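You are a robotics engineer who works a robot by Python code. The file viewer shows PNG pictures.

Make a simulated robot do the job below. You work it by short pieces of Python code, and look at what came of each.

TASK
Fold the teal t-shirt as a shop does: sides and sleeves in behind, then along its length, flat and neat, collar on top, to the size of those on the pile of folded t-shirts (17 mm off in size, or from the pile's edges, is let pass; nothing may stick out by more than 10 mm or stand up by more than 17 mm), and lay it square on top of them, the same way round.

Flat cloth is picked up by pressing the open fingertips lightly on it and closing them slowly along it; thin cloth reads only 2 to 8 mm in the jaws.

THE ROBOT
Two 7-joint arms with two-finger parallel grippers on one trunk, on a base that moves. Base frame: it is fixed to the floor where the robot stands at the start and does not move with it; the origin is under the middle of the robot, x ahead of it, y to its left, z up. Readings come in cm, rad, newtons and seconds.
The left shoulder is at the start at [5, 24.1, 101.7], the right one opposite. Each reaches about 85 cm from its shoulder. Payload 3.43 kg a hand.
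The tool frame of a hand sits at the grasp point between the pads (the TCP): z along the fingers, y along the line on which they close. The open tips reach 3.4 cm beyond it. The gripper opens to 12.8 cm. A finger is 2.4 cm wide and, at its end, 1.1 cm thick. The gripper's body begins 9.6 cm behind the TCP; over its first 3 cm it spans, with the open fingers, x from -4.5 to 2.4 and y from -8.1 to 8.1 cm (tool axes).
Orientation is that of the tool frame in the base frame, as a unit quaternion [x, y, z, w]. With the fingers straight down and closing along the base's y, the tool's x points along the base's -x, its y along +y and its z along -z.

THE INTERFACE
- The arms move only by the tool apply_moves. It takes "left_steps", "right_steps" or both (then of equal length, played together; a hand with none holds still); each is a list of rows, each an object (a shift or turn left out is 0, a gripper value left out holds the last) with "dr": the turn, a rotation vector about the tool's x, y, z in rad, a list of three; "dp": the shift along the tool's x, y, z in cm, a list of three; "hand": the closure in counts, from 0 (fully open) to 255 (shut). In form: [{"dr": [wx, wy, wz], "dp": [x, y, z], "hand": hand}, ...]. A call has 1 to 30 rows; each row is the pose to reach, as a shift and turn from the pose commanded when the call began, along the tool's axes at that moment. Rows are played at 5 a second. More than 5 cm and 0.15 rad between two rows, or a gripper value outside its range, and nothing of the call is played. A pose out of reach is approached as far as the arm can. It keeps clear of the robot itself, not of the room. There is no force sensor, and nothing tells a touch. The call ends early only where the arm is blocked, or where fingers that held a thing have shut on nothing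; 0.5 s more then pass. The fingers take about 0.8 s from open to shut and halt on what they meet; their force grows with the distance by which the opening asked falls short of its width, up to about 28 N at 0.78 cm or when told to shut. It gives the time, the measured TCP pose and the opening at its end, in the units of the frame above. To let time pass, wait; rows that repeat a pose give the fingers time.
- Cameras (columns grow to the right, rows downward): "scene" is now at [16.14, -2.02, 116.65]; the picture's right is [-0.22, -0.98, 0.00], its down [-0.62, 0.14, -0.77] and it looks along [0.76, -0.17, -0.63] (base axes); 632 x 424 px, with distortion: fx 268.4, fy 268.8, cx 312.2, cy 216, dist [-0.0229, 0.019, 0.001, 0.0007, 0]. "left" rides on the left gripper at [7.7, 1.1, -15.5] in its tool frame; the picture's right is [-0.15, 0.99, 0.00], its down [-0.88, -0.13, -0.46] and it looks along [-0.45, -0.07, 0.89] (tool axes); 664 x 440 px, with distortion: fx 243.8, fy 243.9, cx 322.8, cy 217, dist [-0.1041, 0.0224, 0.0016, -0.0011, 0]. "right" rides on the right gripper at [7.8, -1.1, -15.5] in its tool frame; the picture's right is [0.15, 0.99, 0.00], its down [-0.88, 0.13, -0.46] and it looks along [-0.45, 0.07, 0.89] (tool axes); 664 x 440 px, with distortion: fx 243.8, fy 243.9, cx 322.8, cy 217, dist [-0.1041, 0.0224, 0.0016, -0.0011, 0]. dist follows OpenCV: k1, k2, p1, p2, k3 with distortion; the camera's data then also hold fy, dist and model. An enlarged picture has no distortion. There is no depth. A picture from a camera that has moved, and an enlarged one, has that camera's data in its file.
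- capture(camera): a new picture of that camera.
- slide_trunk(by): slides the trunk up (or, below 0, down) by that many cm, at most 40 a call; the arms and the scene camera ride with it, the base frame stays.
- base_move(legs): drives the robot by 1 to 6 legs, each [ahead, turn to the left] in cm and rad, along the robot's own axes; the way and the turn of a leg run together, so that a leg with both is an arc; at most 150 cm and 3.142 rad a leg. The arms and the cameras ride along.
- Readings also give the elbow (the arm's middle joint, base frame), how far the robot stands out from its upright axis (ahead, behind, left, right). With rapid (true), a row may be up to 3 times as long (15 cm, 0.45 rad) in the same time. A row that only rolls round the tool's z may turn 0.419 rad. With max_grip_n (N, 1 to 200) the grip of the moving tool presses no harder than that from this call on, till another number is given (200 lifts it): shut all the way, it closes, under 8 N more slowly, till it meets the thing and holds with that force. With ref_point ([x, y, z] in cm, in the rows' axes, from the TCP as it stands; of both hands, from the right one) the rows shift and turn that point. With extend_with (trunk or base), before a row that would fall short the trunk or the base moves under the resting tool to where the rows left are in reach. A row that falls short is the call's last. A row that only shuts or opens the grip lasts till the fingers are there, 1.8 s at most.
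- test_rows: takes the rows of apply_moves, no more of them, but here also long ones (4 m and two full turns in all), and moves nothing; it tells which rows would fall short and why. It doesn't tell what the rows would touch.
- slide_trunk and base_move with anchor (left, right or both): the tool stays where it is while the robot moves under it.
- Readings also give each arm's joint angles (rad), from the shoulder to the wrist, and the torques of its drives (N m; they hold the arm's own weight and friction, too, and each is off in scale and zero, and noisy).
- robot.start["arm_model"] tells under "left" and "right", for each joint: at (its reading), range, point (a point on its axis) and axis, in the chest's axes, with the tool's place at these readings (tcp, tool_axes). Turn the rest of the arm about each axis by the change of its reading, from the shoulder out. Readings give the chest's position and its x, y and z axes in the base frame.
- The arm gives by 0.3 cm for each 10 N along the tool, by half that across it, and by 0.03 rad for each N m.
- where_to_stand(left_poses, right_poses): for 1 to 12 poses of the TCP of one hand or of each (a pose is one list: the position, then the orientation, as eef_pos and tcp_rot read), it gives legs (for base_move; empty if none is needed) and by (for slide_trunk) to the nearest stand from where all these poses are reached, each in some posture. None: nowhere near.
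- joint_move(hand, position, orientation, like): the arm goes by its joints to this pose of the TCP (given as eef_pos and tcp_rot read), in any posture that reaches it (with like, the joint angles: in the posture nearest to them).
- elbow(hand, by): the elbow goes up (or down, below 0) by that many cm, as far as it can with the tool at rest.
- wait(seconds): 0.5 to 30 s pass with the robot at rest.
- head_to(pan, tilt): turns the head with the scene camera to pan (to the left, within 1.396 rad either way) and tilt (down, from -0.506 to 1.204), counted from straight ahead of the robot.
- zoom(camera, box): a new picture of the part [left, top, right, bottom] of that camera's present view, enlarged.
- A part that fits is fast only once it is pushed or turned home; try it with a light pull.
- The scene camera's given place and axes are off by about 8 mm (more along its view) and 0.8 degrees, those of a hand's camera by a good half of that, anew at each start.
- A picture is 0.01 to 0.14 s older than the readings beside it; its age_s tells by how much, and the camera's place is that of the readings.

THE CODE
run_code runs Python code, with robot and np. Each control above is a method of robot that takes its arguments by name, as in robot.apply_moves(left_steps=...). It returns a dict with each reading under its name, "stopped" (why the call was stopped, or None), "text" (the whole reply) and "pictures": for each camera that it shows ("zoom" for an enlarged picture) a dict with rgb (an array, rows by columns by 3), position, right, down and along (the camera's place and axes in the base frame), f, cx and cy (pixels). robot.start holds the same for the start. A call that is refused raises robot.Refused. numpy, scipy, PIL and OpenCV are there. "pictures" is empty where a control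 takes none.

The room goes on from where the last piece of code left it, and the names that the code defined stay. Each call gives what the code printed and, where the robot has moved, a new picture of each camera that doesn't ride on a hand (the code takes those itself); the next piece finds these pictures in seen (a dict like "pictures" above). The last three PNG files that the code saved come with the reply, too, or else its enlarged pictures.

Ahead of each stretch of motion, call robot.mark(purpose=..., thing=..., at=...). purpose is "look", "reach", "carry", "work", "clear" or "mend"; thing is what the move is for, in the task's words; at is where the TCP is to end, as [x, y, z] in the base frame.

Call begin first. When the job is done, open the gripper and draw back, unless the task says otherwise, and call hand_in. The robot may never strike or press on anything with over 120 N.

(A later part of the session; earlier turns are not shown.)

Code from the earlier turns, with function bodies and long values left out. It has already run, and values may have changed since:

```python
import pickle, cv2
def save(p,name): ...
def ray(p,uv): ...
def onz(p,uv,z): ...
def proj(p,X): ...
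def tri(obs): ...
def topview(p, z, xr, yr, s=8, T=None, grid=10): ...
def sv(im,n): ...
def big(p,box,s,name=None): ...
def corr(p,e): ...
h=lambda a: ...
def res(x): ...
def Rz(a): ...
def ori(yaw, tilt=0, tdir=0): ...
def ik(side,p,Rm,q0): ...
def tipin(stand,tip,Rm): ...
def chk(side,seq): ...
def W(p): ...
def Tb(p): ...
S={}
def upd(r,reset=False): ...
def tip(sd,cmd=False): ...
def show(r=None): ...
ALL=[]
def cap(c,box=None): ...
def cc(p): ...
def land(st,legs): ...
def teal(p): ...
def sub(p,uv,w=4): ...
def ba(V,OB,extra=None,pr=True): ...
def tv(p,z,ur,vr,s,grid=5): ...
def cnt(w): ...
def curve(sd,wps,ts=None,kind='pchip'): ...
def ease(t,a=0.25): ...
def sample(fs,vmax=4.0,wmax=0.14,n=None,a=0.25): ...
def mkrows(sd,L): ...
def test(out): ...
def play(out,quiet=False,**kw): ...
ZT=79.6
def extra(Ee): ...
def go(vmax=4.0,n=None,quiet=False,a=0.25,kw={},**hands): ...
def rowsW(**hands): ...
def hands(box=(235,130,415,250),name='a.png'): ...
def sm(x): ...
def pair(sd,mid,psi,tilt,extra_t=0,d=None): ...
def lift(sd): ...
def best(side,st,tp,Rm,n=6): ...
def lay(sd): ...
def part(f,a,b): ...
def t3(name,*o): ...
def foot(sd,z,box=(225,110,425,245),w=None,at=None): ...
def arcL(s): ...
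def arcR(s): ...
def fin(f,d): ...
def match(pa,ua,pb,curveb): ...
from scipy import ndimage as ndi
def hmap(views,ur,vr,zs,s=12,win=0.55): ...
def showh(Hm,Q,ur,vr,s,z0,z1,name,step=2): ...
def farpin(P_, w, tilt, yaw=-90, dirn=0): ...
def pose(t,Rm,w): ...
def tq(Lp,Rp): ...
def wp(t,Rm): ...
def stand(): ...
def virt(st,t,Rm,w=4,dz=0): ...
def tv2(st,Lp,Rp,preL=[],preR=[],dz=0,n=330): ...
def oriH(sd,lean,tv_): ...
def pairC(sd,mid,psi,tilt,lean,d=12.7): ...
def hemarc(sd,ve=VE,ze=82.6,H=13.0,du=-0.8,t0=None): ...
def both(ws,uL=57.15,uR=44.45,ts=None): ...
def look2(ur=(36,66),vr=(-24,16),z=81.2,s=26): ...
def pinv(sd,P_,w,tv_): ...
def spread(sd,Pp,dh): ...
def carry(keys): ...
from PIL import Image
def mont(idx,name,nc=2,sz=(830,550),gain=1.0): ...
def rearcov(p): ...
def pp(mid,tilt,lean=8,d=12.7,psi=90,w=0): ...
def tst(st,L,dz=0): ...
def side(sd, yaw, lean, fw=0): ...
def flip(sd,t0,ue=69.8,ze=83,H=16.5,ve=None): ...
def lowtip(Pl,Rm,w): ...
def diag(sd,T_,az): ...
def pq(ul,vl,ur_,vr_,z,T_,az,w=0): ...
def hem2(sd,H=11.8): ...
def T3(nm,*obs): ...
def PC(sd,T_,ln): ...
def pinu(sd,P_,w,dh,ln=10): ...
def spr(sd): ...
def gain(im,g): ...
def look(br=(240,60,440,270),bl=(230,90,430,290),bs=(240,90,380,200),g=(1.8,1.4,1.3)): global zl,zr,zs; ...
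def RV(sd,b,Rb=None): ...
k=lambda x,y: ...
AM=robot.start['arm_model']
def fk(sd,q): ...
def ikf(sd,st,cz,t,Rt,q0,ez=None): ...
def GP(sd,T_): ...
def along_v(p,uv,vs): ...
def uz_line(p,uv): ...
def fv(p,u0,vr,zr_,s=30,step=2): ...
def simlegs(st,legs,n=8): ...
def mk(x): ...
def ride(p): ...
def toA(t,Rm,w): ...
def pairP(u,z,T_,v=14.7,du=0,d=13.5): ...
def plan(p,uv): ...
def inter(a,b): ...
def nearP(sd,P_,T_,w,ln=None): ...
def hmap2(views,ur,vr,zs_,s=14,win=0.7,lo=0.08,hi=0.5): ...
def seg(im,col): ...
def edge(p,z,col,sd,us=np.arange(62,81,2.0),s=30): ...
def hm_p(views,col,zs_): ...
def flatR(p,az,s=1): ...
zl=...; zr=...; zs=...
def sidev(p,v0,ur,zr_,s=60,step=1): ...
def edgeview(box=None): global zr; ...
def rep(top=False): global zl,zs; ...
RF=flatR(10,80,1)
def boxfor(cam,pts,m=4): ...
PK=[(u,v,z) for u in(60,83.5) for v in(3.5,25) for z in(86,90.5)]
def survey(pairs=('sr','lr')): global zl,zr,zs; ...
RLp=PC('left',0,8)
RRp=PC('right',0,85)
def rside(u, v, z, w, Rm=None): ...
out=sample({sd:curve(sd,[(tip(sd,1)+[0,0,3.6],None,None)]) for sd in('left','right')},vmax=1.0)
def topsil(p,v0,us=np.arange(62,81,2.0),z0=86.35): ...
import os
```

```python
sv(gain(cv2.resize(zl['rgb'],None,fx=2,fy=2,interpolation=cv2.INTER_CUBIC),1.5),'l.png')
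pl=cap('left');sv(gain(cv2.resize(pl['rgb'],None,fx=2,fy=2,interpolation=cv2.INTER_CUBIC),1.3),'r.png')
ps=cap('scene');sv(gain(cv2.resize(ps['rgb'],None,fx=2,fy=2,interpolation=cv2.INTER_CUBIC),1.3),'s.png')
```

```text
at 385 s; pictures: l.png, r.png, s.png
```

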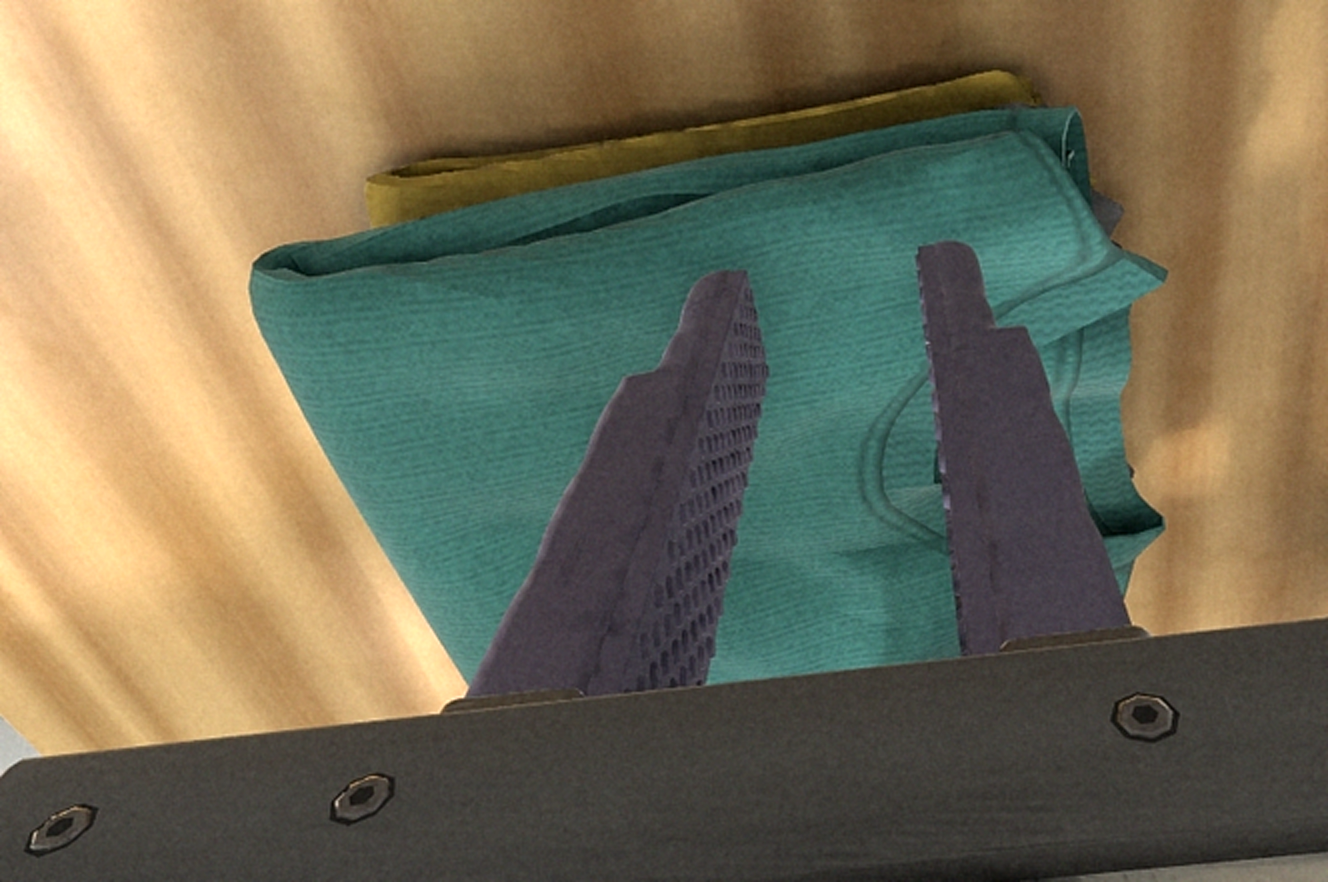

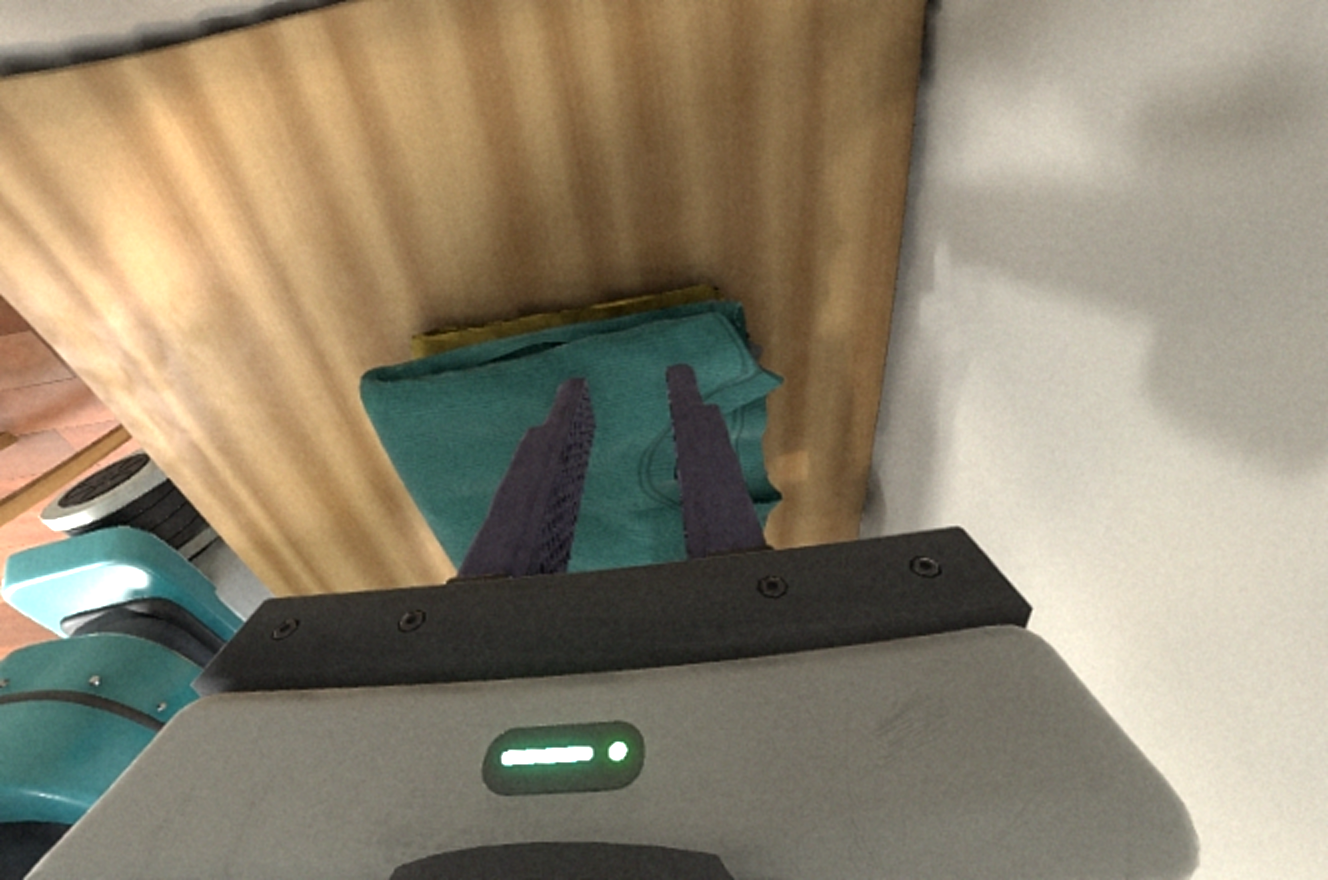

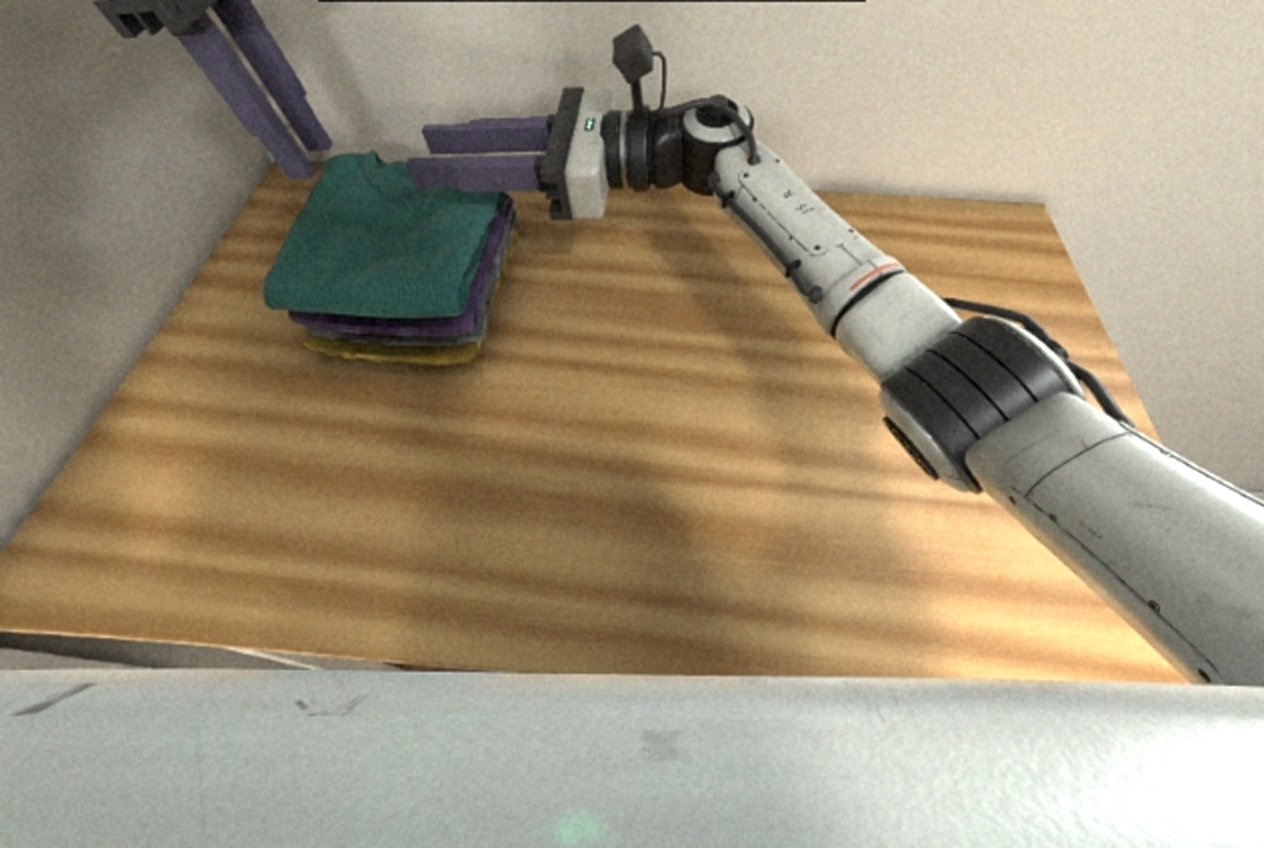

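```python
us=np.arange(61,82,2.0)
print(us)
for z in (86.5,86.9,87.4,88.0):
    print('left cam z',z,edge(zl,z,'teal','L',us))
print('scene pos',Tb(zs['position']))
for z in (88.0,88.5,89.0):
    print('scene L z',z,edge(zs,z,'teal','L',us))
for z in (86.5,87,87.5):
    print('scene R z',z,edge(zs,z,'teal','R',us))
print('topsil right cam v0=22.5',topsil(zr,22.5,us))
print('topsil right cam v0=21.5',topsil(zr,21.5,us))
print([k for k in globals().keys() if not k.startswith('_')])
print(PK)
```

```text
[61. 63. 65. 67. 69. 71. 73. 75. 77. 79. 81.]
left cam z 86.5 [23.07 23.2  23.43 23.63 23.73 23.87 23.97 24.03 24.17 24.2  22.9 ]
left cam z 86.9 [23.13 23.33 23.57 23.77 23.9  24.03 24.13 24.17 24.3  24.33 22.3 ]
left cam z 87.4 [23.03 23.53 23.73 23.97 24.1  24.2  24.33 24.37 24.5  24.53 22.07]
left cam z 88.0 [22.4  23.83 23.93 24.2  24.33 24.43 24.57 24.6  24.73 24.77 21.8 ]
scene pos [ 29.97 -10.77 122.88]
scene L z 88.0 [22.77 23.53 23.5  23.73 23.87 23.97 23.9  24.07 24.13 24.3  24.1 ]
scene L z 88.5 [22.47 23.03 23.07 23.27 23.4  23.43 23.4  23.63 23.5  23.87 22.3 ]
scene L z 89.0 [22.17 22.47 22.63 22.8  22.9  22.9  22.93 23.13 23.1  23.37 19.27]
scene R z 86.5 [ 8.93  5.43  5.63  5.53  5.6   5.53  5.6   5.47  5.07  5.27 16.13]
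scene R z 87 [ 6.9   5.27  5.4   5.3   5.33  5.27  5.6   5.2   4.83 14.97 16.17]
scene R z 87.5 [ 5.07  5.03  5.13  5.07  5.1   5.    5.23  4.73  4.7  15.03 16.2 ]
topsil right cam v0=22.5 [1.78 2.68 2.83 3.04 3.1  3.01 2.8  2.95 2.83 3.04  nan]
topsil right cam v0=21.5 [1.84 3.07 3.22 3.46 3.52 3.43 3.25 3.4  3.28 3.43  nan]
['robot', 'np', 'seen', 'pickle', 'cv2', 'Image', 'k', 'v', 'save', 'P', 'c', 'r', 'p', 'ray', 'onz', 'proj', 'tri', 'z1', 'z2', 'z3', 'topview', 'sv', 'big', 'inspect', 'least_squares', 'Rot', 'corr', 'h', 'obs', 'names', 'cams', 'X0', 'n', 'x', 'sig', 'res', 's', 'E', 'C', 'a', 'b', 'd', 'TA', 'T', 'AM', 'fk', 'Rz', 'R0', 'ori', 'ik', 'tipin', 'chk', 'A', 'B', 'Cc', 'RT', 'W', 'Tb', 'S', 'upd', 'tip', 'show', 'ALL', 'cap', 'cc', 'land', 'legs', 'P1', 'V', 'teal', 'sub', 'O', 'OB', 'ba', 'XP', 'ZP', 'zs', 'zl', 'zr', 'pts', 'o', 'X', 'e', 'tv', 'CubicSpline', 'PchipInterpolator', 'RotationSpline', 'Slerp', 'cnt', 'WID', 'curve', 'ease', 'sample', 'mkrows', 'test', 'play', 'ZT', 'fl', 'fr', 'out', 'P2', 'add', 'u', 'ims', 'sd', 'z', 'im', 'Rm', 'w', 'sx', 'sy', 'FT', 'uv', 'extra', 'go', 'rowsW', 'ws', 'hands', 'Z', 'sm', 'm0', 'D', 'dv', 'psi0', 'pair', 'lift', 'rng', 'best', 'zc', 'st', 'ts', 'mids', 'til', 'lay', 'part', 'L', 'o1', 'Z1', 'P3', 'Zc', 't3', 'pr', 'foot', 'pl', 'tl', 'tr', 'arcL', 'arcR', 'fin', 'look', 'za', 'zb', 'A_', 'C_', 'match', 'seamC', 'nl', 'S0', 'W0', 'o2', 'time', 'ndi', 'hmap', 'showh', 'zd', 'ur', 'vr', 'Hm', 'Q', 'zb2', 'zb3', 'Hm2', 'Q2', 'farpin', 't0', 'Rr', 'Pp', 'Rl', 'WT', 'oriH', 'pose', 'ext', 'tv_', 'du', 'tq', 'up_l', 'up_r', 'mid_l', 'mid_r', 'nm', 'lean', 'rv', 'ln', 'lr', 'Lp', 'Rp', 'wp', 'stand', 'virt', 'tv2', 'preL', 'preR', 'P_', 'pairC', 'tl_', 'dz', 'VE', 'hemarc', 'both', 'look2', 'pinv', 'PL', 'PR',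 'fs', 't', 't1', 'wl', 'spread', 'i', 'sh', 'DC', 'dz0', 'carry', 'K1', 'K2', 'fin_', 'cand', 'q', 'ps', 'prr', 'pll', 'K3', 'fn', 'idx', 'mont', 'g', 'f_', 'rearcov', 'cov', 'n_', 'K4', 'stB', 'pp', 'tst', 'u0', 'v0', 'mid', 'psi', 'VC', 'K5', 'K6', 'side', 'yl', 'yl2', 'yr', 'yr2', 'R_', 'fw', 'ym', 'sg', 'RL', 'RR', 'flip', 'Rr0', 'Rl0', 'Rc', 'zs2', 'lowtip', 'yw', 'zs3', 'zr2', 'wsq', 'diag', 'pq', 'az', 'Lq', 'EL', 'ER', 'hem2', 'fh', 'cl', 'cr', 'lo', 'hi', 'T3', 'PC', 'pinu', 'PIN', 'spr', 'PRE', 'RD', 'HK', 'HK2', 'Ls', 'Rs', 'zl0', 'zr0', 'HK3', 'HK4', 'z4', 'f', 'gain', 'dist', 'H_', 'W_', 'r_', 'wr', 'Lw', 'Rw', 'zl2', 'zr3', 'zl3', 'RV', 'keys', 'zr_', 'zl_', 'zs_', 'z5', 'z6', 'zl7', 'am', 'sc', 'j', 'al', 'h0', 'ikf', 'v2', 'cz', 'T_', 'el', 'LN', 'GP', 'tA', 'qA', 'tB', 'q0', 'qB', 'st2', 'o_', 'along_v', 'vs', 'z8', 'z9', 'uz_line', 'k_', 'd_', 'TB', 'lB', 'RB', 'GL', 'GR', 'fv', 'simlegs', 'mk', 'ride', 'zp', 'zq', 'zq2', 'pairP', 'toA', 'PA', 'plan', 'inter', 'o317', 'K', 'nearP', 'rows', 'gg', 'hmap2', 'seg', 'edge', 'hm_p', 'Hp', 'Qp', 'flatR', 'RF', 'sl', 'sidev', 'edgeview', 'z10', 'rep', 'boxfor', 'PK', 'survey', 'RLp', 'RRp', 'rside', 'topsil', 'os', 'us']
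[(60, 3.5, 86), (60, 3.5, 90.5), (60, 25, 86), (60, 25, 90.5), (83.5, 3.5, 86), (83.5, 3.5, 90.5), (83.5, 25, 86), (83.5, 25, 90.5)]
at 385 s; pictures: none, as the robot has not moved
```

```python
print('ZT',ZT)
def seg2(im,col):
    f=ndi.gaussian_filter(im.astype(np.float32),(1.2,1.2,0));R_,G_,B_=f[...,0],f[...,1],f[...,2]
    if col=='yellow': return (G_>0.70*R_)&(B_<0.38*G_)&(G_<1.1*R_)
ims=[]
for z in (ZT+0.5,86.9):
    ims.append(gain(tv(zl,z,(56,86),(16,28),30,1),1.5))
sv(np.hstack(ims),'l.png')
# list earlier pictures that look at the bare pile from the left camera
for i,p in enumerate(ALL):
    pos=Tb(p['position'])
    if pos[0]>50 and pos[1]>8 and p['cam']!='scene': print(i,p['cam'],pos.round(1),round(p['f']),end=' | ')
```

```text
ZT 79.6
127 left [ 70.1  14.1 125.8] 244 | 130 left [ 70.1  14.1 125.9] 684 | 133 left [ 70.6  31.1 117.2] 244 | 134 right [ 67.3  12.3 116.1] 244 | 137 right [ 67.3  12.3 116.1] 397 | 138 left [ 70.5  31.2 117.1] 565 | 139 left [ 55.5  31.2 105.7] 244 | 140 right [ 52.2  12.3 104.7] 244 | 143 left [ 55.5  31.2 105.7] 244 | 144 right [ 52.3  12.3 104.8] 244 | 145 left [ 55.5  31.2 105.7] 628 | 146 right [ 52.3  12.3 104.8] 408 | 148 left [ 53.7  21.1 123.5] 244 | 151 left [ 53.7  21.1 123.5] 524 | 324 left [ 56.6  32.  114.2] 358 | 327 left [ 73.4  32.1 114.1] 332 | 330 left [ 76.8  32.7 107.6] 326 | 333 left [ 77.4  32.7 108.2] 304 | 336 left [ 77.4  32.7 108.2] 510 | 340 left [ 77.4  32.7 108.2] 510 | 345 left [ 77.4  32.7 108.1] 510 | 349 left [ 77.4  32.7 108.2] 510 | 353 left [ 77.4  32.7 108.2] 510 | 357 left [ 77.4  32.7 108.1] 510 | 362 left [ 77.4  32.7 108.1] 510 | 368 left [ 77.4  32.7 108.1] 244 | 369 left [ 77.4  32.7 108.1] 465 | 373 left [ 76.3  32.6 105.7] 445 | 377 left [ 76.3  32.6 109.3] 244 | 378 left [ 76.3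  32.6 109.3] 514 | 383 left [ 76.3  32.6 109.3] 244 | 384 left [ 76.3  32.6 109.3] 514 | 387 left [ 76.3  32.6 109.3] 244 |
at 385 s; pictures: l.png
```

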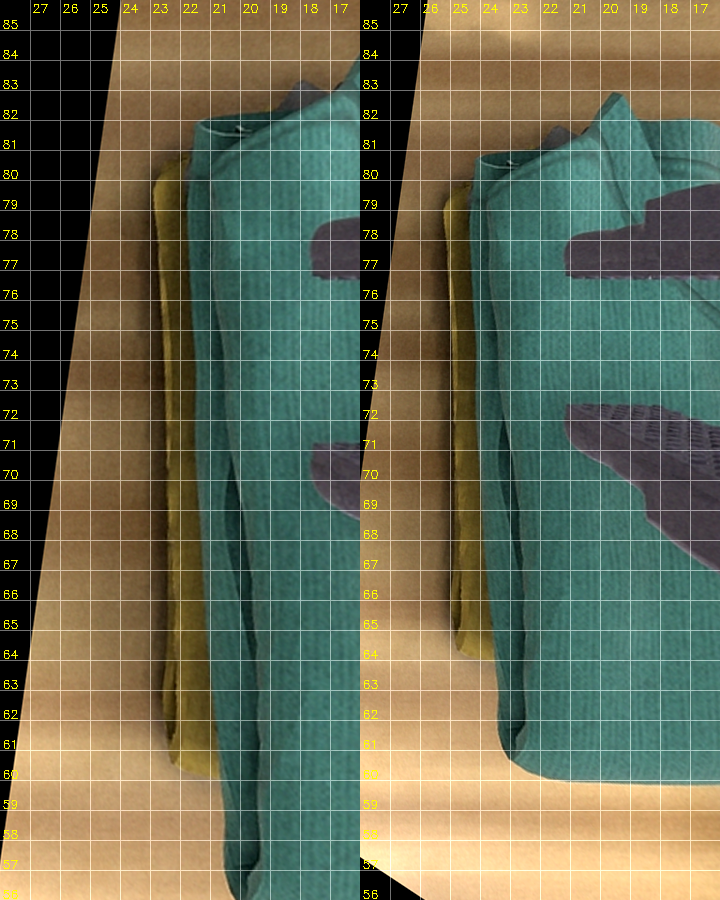

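```python
print(RF,RLp,RRp)
ims=[]
for i in (333,336,340,345,349,353,357,362,369,373,378,384):
    p=ALL[i];im=gain(tv(p,87.2,(57,85),(17,27),16,1),1.5);cv2.putText(im,str(i),(100,440),0,0.5,(255,255,255),1);ims.append(im)
    print(i,edge(p,87.0,'teal','L',np.arange(63,80,2.0)))
sv(np.vstack([np.hstack(ims[:6]),np.hstack(ims[6:])]),'l.png')
```

```text
[[-0.98  0.03  0.17]
 [ 0.17  0.17  0.97]
 [ 0.    0.98 -0.17]] [[ 0.    1.   -0.  ]
 [ 0.99 -0.   -0.14]
 [-0.14  0.   -0.99]] [[-0.    1.    0.  ]
 [ 0.09 -0.    1.  ]
 [ 1.    0.   -0.09]]
333 [23.3  23.5  23.73 23.87 23.97 24.03 24.1  24.1  24.1 ]
336 [23.33 23.53 23.73 23.87 23.97 24.03 24.1  24.1  24.03]
340 [23.33 23.53 23.77 23.9  24.   24.03 24.1  24.1  24.07]
345 [23.37 23.57 23.77 23.93 24.   24.07 24.13 24.13 24.07]
349 [23.37 23.57 23.8  23.93 24.03 24.07 24.13 24.17 24.13]
353 [23.37 23.57 23.77 23.93 24.03 24.07 24.13 24.17 24.1 ]
357 [23.37 23.57 23.77 23.93 24.03 24.07 24.17 24.17 24.1 ]
362 [23.37 23.57 23.8  23.93 24.03 24.07 24.17 24.17 24.13]
369 [23.37 23.57 23.8  23.93 24.03 24.07 24.17 24.17 24.13]
373 [23.47 23.73 24.   24.13 24.23 24.47 24.47 24.5  24.53]
378 [23.37 23.6  23.8  23.93 24.03 24.17 24.2  24.33 24.4 ]
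384 [23.37 23.6  23.83 23.93 24.07 24.17 24.2  24.33 24.4 ]
at 385 s; pictures: l.png
```

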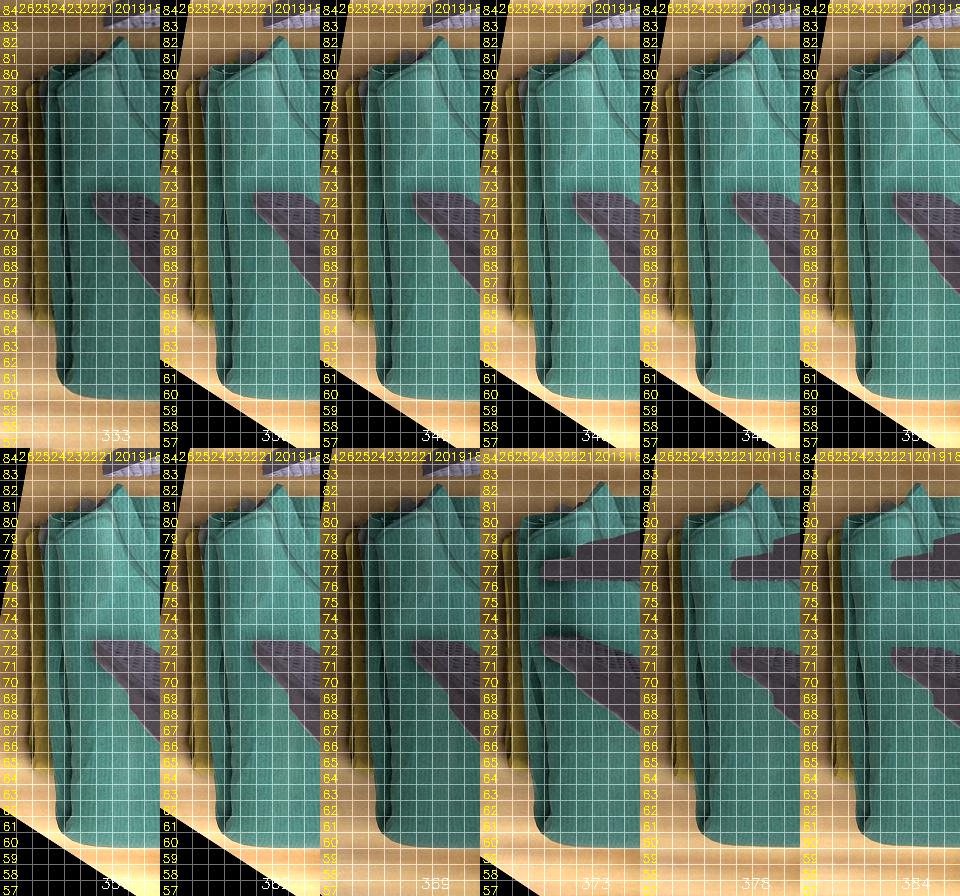

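```python
for i in range(322,389):
    p=ALL[i]
    if p['cam']=='scene' and p['f']>400:
        print(i,'scene R',edge(p,87.0,'teal','R',np.arange(63,80,2.0)),'| R z88.3',edge(p,88.3,'teal','R',np.arange(63,80,2.0)))
for i in range(322,389):
    p=ALL[i]
    if p['cam']=='right': print(i,Tb(p['position']).round(1),round(p['f']),end=' | ')
idx=[i for i in range(330,389) if ALL[i]['cam']=='scene' and ALL[i]['f']>400]
ims=[]
for i in idx:
    im=gain(tv(ALL[i],87.5,(57,87),(0,28),11,5),1.6);cv2.putText(im,str(i),(100,320),0,0.6,(255,255,255),2);ims.append(im)
while len(ims)%4: ims.append(ims[-1]*0)
sv(np.vstack([np.hstack(ims[k:k+4]) for k in range(0,len(ims),4)]),'s.png')
```

```text
325 scene R [ 7.57  8.67  9.57 10.4  11.   11.4  12.03 18.13 18.1 ] | R z88.3 [ 7.83  8.7   9.57 10.13 10.53 11.23 17.   16.97 16.97]
328 scene R [5.   5.13 4.83 4.87 5.13 5.47 6.1  6.93 7.87] | R z88.3 [4.47 4.37 4.2  4.43 4.73 5.3  6.13 7.07 7.8 ]
331 scene R [5.07 5.07 4.8  4.27 4.07 4.43 5.07 5.47 6.23] | R z88.3 [4.5  4.3  3.9  3.53 3.7  4.4  4.77 5.53 5.97]
334 scene R [5.03 5.03 4.73 4.13 3.8  4.13 4.47 4.47 4.77] | R z88.3 [4.47 4.23 3.8  3.3  3.47 3.9  3.83 4.13 4.33]
337 scene R [5.03 5.   4.73 4.1  3.83 4.13 4.47 4.43 4.73] | R z88.3 [4.47 4.23 3.77 3.3  3.47 3.9  3.8  4.1  4.3 ]
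338 scene R [5.   5.03 4.73 4.1  3.83 4.13 4.43 4.43 4.7 ] | R z88.3 [4.47 4.2  3.7  3.3  3.47 3.87 3.8  4.1  4.27]
341 scene R [5.03 5.03 4.77 4.13 3.8  4.13 4.43 4.43 4.77] | R z88.3 [4.47 4.23 3.73 3.3  3.5  3.87 3.8  4.13 4.93]
346 scene R [5.03 5.07 4.8  4.53 6.   5.8  4.67 4.53 4.83] | R z88.3 [4.47 4.3  4.   4.83 5.17 4.13 3.9  4.2  4.33]
350 scene R [5.27 5.47 5.53 5.83 6.37 6.17 5.33 5.   5.1 ] | R z88.3 [4.77 4.87 5.03 5.4  5.5  4.83 4.43 4.4  4.33]
354 scene R [5.23 5.4  5.33 5.5  5.63 5.6  5.03 4.7  4.83] | R z88.3 [4.73 4.73 4.8  5.07 5.   4.53 4.13 4.13 4.07]
358 scene R [5.23 5.4  5.33 5.5  5.67 5.57 5.1  4.77 7.03] | R z88.3 [4.77 4.73 4.83 5.1  5.   4.53 4.17 6.23 6.07]
361 scene R [5.23 5.43 5.37 5.5  5.7  5.63 5.33 6.8  7.7 ] | R z88.3 [4.77 4.73 4.83 5.1  5.03 4.77 4.6  7.03 6.57]
363 scene R [5.23 5.37 5.3  5.4  5.5  5.67 5.23 4.9  5.13] | R z88.3 [4.73 4.73 4.77 4.97 4.93 4.67 4.3  4.5  5.4 ]
371 scene R [5.23 5.37 5.3  5.43 5.53 5.63 5.2  4.9  5.13] | R z88.3 [4.73 4.7  4.77 5.   4.93 4.6  4.3  4.5  5.4 ]
374 scene R [ 5.23  5.4   5.33  5.33  5.3   5.77 12.83 13.6   5.23] | R z88.3 [ 4.77  4.7   4.73  4.67  4.87 11.7  12.67  4.57 12.13]
380 scene R [ 5.23  5.4   5.3   5.37  5.27  5.6   5.2   4.8  14.97] | R z88.3 [ 4.77  4.7   4.73  4.67  4.8   4.53  4.23 13.87 15.1 ]
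386 scene R [ 5.27  5.4   5.3   5.33  5.27  5.6   5.2   4.83 14.97] | R z88.3 [ 4.77  4.67  4.73  4.67  4.83  4.53  4.23 13.87 15.07]
322 [ 55.9 -26.3 118.5] 244 | 323 [ 55.2  -0.1 117. ] 305 | 326 [ 71.2  -0.  117. ] 360 | 329 [ 74.6   0.6 110.3] 345 | 332 [ 75.    0.6 110.5] 313 | 335 [ 75.    0.6 110.5] 478 | 339 [ 60.4 -16.2  94.1] 368 | 342 [ 60.4 -16.2  94.1] 244 | 343 [ 60.4 -16.2  94.1] 424 | 344 [ 60.4 -16.2  94.1] 1065 | 347 [ 62.3 -11.6  93.2] 244 | 348 [ 62.3 -11.6  93.2] 337 | 351 [ 62.5 -10.   93. ] 244 | 352 [ 62.5 -10.   93. ] 311 | 355 [ 66.2 -13.9  94.8] 244 | 356 [ 66.2 -13.9  94.8] 412 | 359 [ 67.3 -10.6  94. ] 244 | 360 [ 67.3 -10.6  94. ] 369 | 364 [ 66.4  -8.4 102.6] 244 | 365 [ 66.4  -8.4 102.6] 388 | 366 [ 66.4  -8.4 102.6] 244 | 367 [ 66.4  -8.4 102.6] 381 | 372 [74.2 -7.  98.5] 312 | 375 [ 74.2  -6.9 102.1] 244 | 376 [ 74.2  -6.9 102.1] 403 | 381 [ 74.2  -6.9 102.1] 244 | 382 [ 74.2  -6.9 102.1] 403 |
at 385 s; pictures: s.png
```

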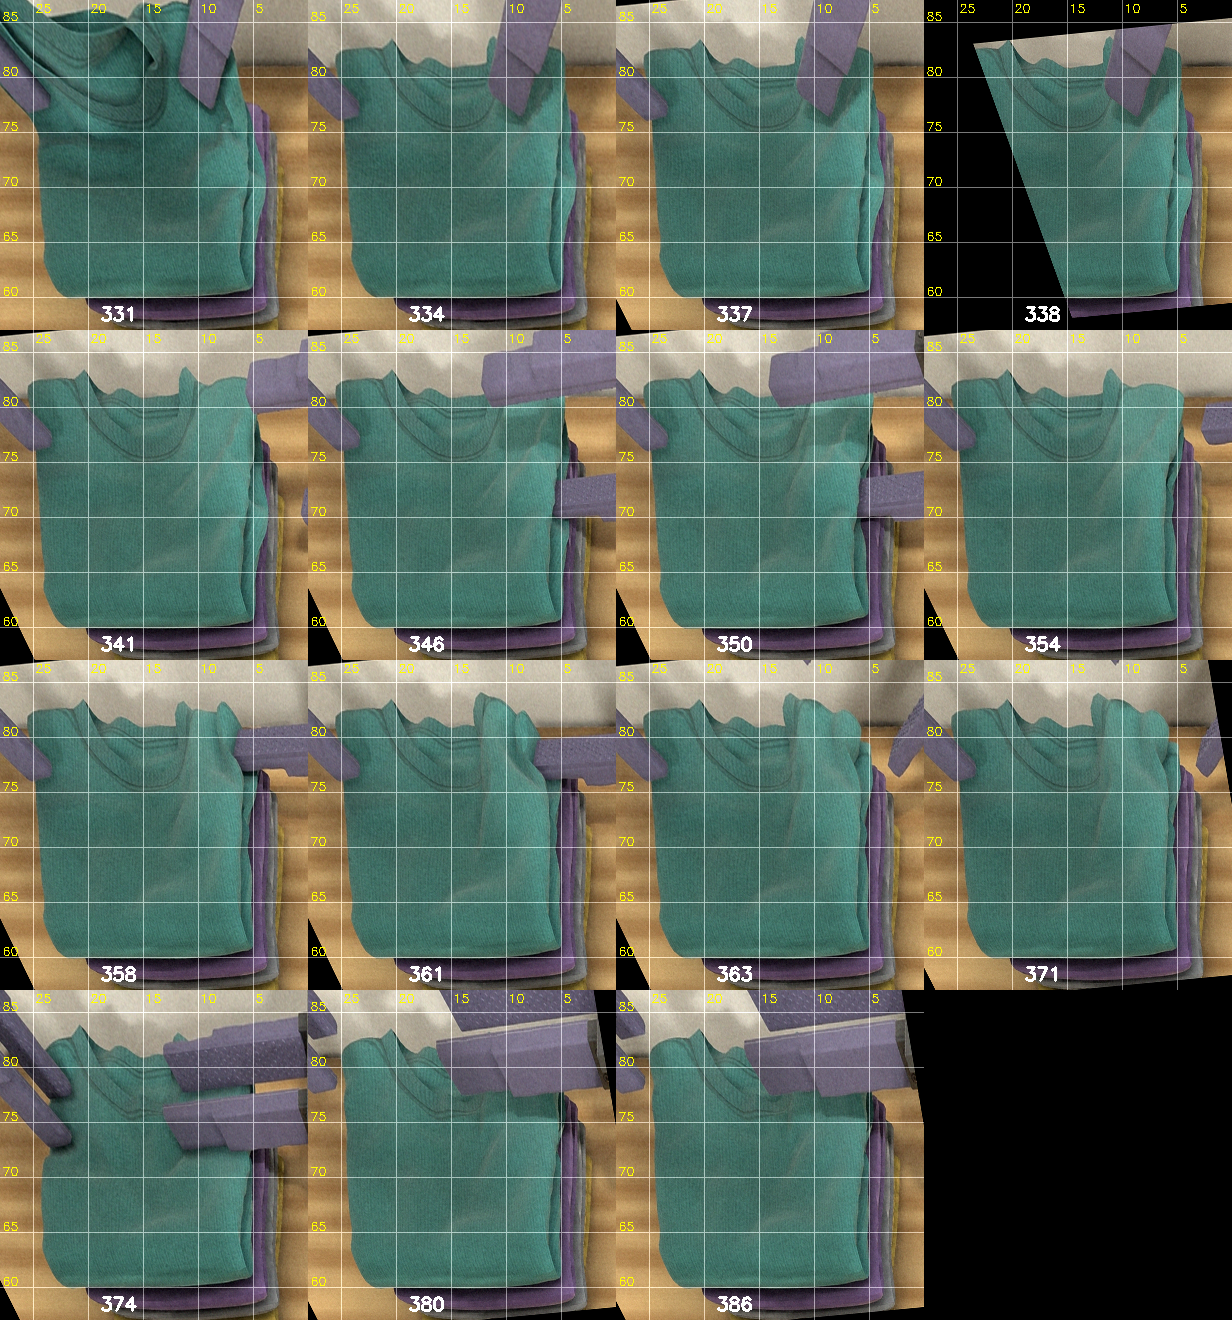

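```python
for uv in [(5,37),(60,29),(120,15),(170,2)]:
    print('wall foot',Tb(onz(cc(pl),uv,ZT)).round(1))
def lface(u,v,z,ln,w):   # the right lower edge of the left finger tips at (v,z)
    Rm=PC('left',0,ln);return np.array([u,v,z])+1.2*Rm[:,0],Rm,w
WL=[lface(74.8,23.6,91.6,4,5.0),lface(74.6,24.9,89.8,2,6.0),lface(74.6,24.9,86.15,2,6.0)]
WL2=[lface(74.6,23.9,86.25,4,6.0),lface(74.6,23.2,86.5,6,6.0),lface(74.6,22.8,86.55,7,6.0)]
q=np.array(S['r']['left_joint angles']);print(np.array(AM['left']['range']).T)
for t_,Rm,w in WL+WL2:
    q,e,el,D=ikf('left',stand(),111,t_,Rm,q);cam=t_+Rm@np.array([10.4,1.1,-17.5-3.4]);print(t_.round(2),q.round(2),round(e,3),el.round(1),round(D,1),'cam out',cam.round(1))
fl=curve('left',WL,[0.3,0.55,1]);fr=curve('right',[((74.5,6,93.6),None,8),((72,-4,93),None,12.8)],[0.4,1])
out=sample({'left':fl,'right':fr},vmax=2.6);r=test(out)
```

```text
wall foot [[45.2 39.6 79.6]]
wall foot [[51.1 39.5 79.6]]
wall foot [[57.9 39.6 79.6]]
wall foot [[63.4 39.7 79.6]]
[[-1.15 -0.4  -2.57  0.03 -2.86 -2.01 -3.  ]
 [ 2.97  2.57  2.57  2.51  2.86  2.01  3.  ]]
[74.8  24.8  91.52] [ 1.63  0.54 -1.38  0.78  1.52 -1.75 -1.41] 0.0 [ 45.3  29.2 113. ] 57.9 cam out [ 75.9  36.6 111.6]
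[74.6  26.1  89.76] [ 1.61  0.56 -1.4   0.81  1.5  -1.72 -1.41] 0.0 [ 45.   29.8 112.3] 57.6 cam out [ 75.7  37.2 110.3]
[74.6  26.1  86.11] [ 1.54  0.58 -1.41  0.83  1.49 -1.66 -1.4 ] 0.0 [ 44.8  30.1 110.6] 57.4 cam out [ 75.7  37.2 106.6]
[74.6  25.1  86.17] [ 1.54  0.58 -1.39  0.84  1.51 -1.66 -1.4 ] 0.0 [ 44.8  30.1 110.4] 57.4 cam out [ 75.7  36.9 106.3]
[74.6  24.39 86.37] [ 1.53  0.58 -1.38  0.83  1.53 -1.66 -1.4 ] 0.0 [ 44.8  30.1 110.4] 57.4 cam out [ 75.7  36.9 106.1]
[74.6  23.99 86.4 ] [ 1.53  0.58 -1.37  0.83  1.55 -1.66 -1.4 ] 0.0 [ 44.8  30.1 110.3] 57.4 cam out [ 75.7  36.9 105.9]
TEST 10 rows: every row is in reach
at 385 s; pictures: scene
```

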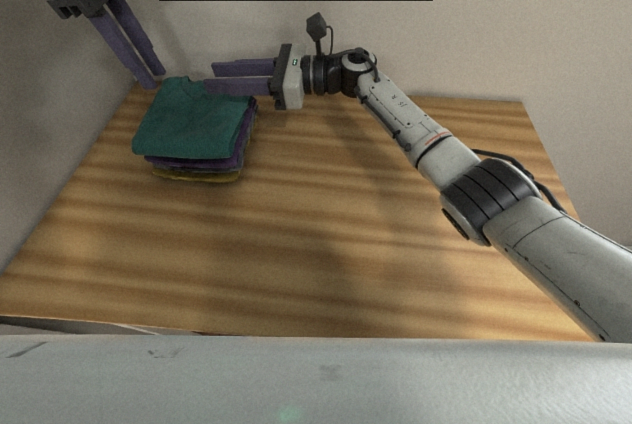

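```python
robot.mark(purpose='reach',thing='left edge of the teal t-shirt',at=list(W(WL[-1][0]-3.4*WL[-1][1][:,2])))
play(out)
survey()
sv(gain(cv2.resize(zl['rgb'],None,fx=2,fy=2,interpolation=cv2.INTER_CUBIC),1.5),'l.png')
```

```text
t 387.1 stopped None stand [ 16.07 -11.78] 4.7 chest z 110.94 out [68.0, 28.0, 45.0, 42.0]
  left tip [74.54 26.08 86.11] cmd [74.6  26.1  86.11] w 6.08 elb [ 44.75  29.72 110.8 ] q [ 1.56  0.57 -1.44  0.81  1.51 -1.65 -1.41] tq [15.8   0.79  4.95  0.92 -0.03  0.05  0.05]
  right tip [72.06 -4.04 93.09] cmd [72. -4. 93.] w 12.55 elb [ 45.42 -44.28  91.5 ] q [ 0.79  0.38 -0.64  1.24 -1.06  1.09 -1.32] tq [13.92 -1.27  4.75  4.08  1.08 -0.06 -0.1 ]
pics [390, 392, 394] [ 71.  -22.4 102.4] [ 75.8  34.5 104.8]
at 387 s; pictures: scene, r.png, s.png, l.png
```

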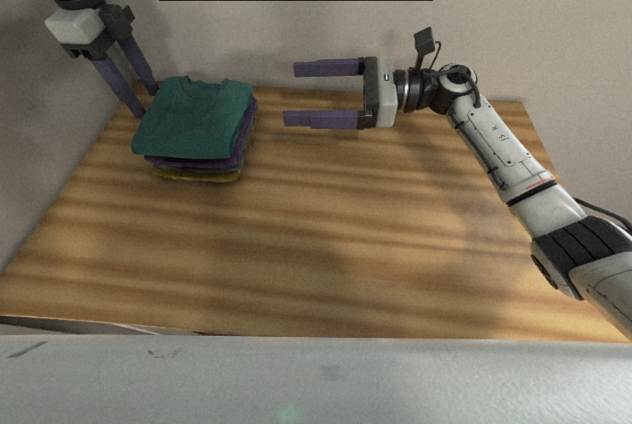

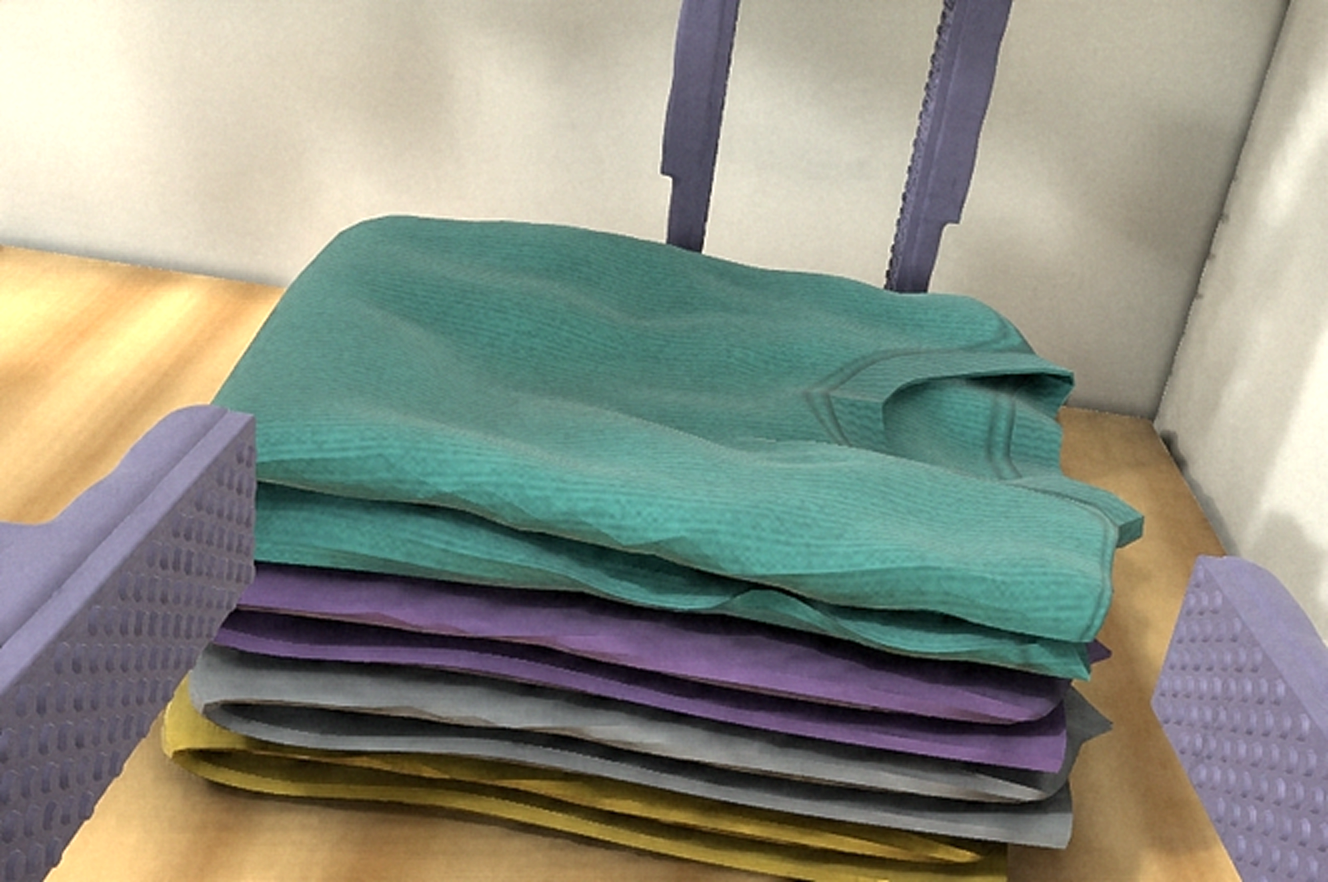

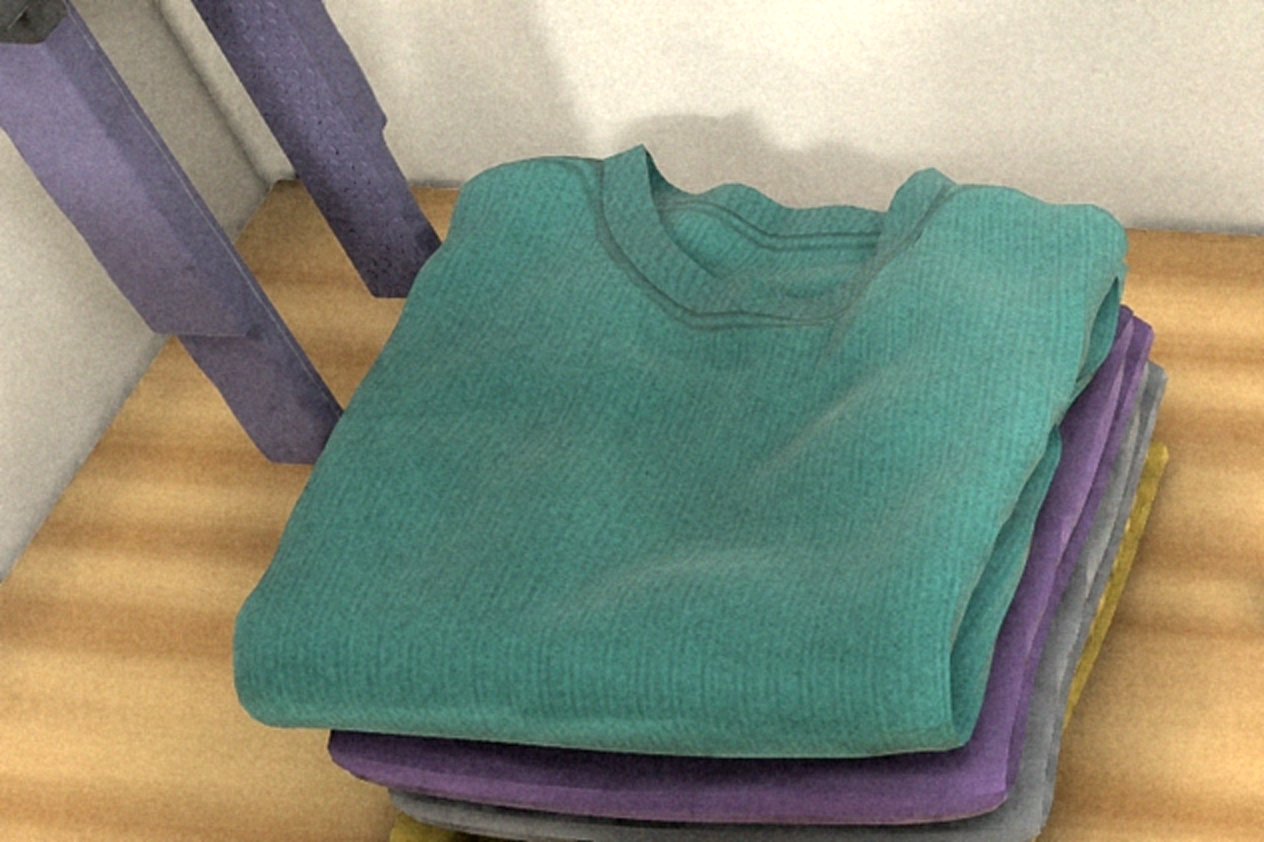

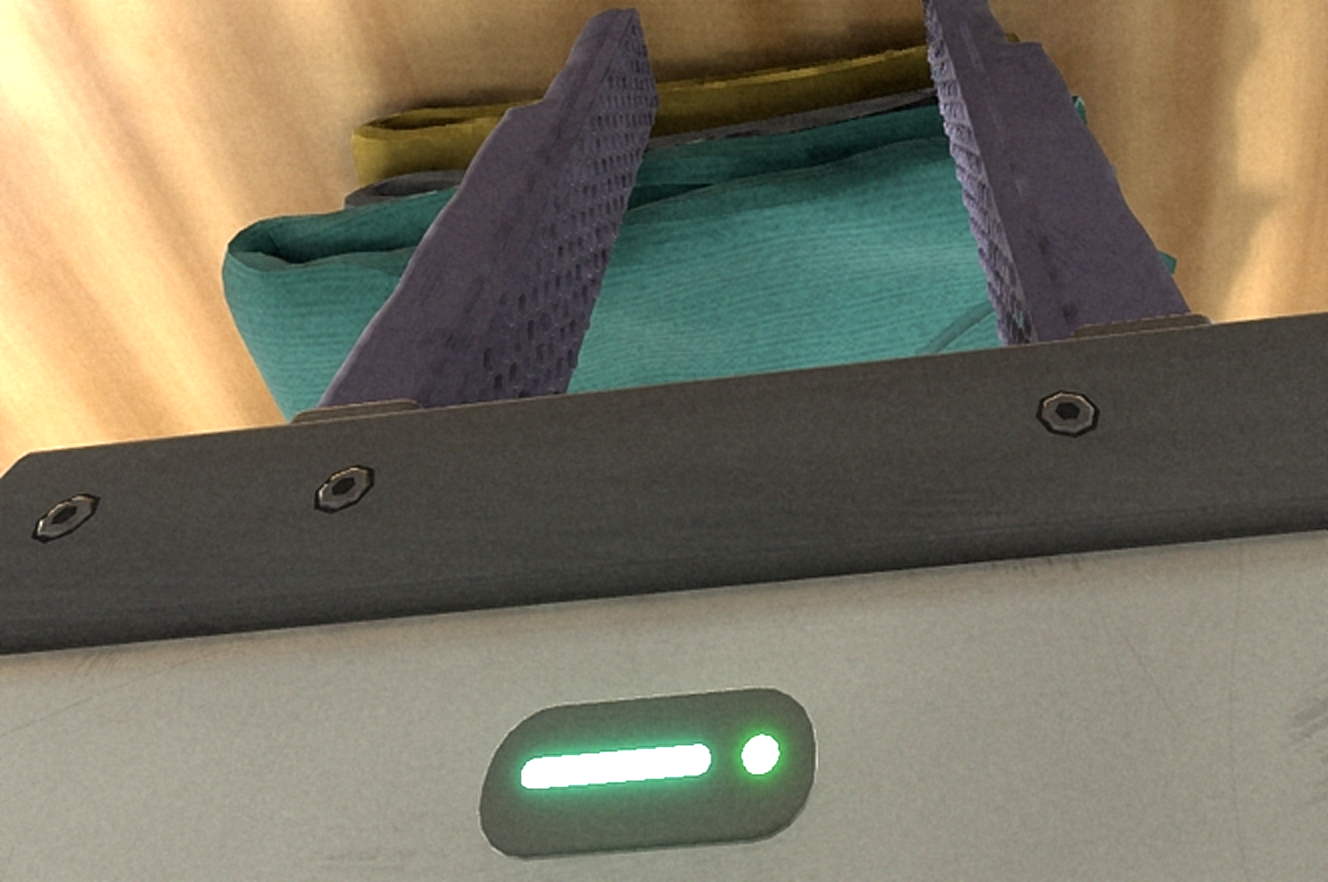

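```python
print('before: topsil',topsil(zr,22.3,np.arange(63,80,2.0)))
robot.mark(purpose='work',thing='left edge of the teal t-shirt',at=list(W(WL2[-1][0]-3.4*WL2[-1][1][:,2])))
out=sample({'left':curve('left',WL2,[0.45,0.8,1])},n=9)
play(out)
survey()
print('after: topsil',topsil(zr,22.0,np.arange(63,80,2.0)));print('left',edge(zl,86.9,'teal','L',np.arange(63,82,2.0)));print('right',edge(zs,87,'teal','R',np.arange(63,80,2.0)))
sv(gain(cv2.resize(zl['rgb'],None,fx=2,fy=2,interpolation=cv2.INTER_CUBIC),1.5),'l.png')
```

```text
before: topsil [2.74 2.89 3.13 3.16 3.19 2.89 2.98 2.8  2.95]
t 389.2 stopped None stand [ 16.07 -11.78] 4.7 chest z 110.94 out [68.0, 28.0, 45.0, 42.0]
  left tip [74.55 24.04 86.4 ] cmd [74.6  23.99 86.4 ] w 5.98 elb [ 44.66  29.76 110.5 ] q [ 1.54  0.57 -1.4   0.81  1.56 -1.65 -1.41] tq [16.17 -0.51  5.35  0.58  0.15 -0.04 -0.06]
  right tip [72.07 -3.99 93.06] cmd [72. -4. 93.] w 12.55 elb [ 45.46 -44.19  91.6 ] q [ 0.79  0.38 -0.65  1.24 -1.06  1.09 -1.32] tq [13.35 -0.77  4.8   4.32  1.01 -0.17 -0.04]
pics [396, 398, 400] [ 71.  -22.3 102.4] [ 75.7  34.  104.4]
after: topsil [2.86 3.01 3.31 3.46 3.67 3.52 3.52 3.55 3.55]
left [23.47 23.6  23.63 18.2  21.93 23.37 23.47 23.33   nan 22.63]
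right [5.2  5.37 5.27 5.33 5.23 5.53 5.13 4.8  5.1 ]
at 389 s; pictures: scene, r.png, s.png, l.png
```

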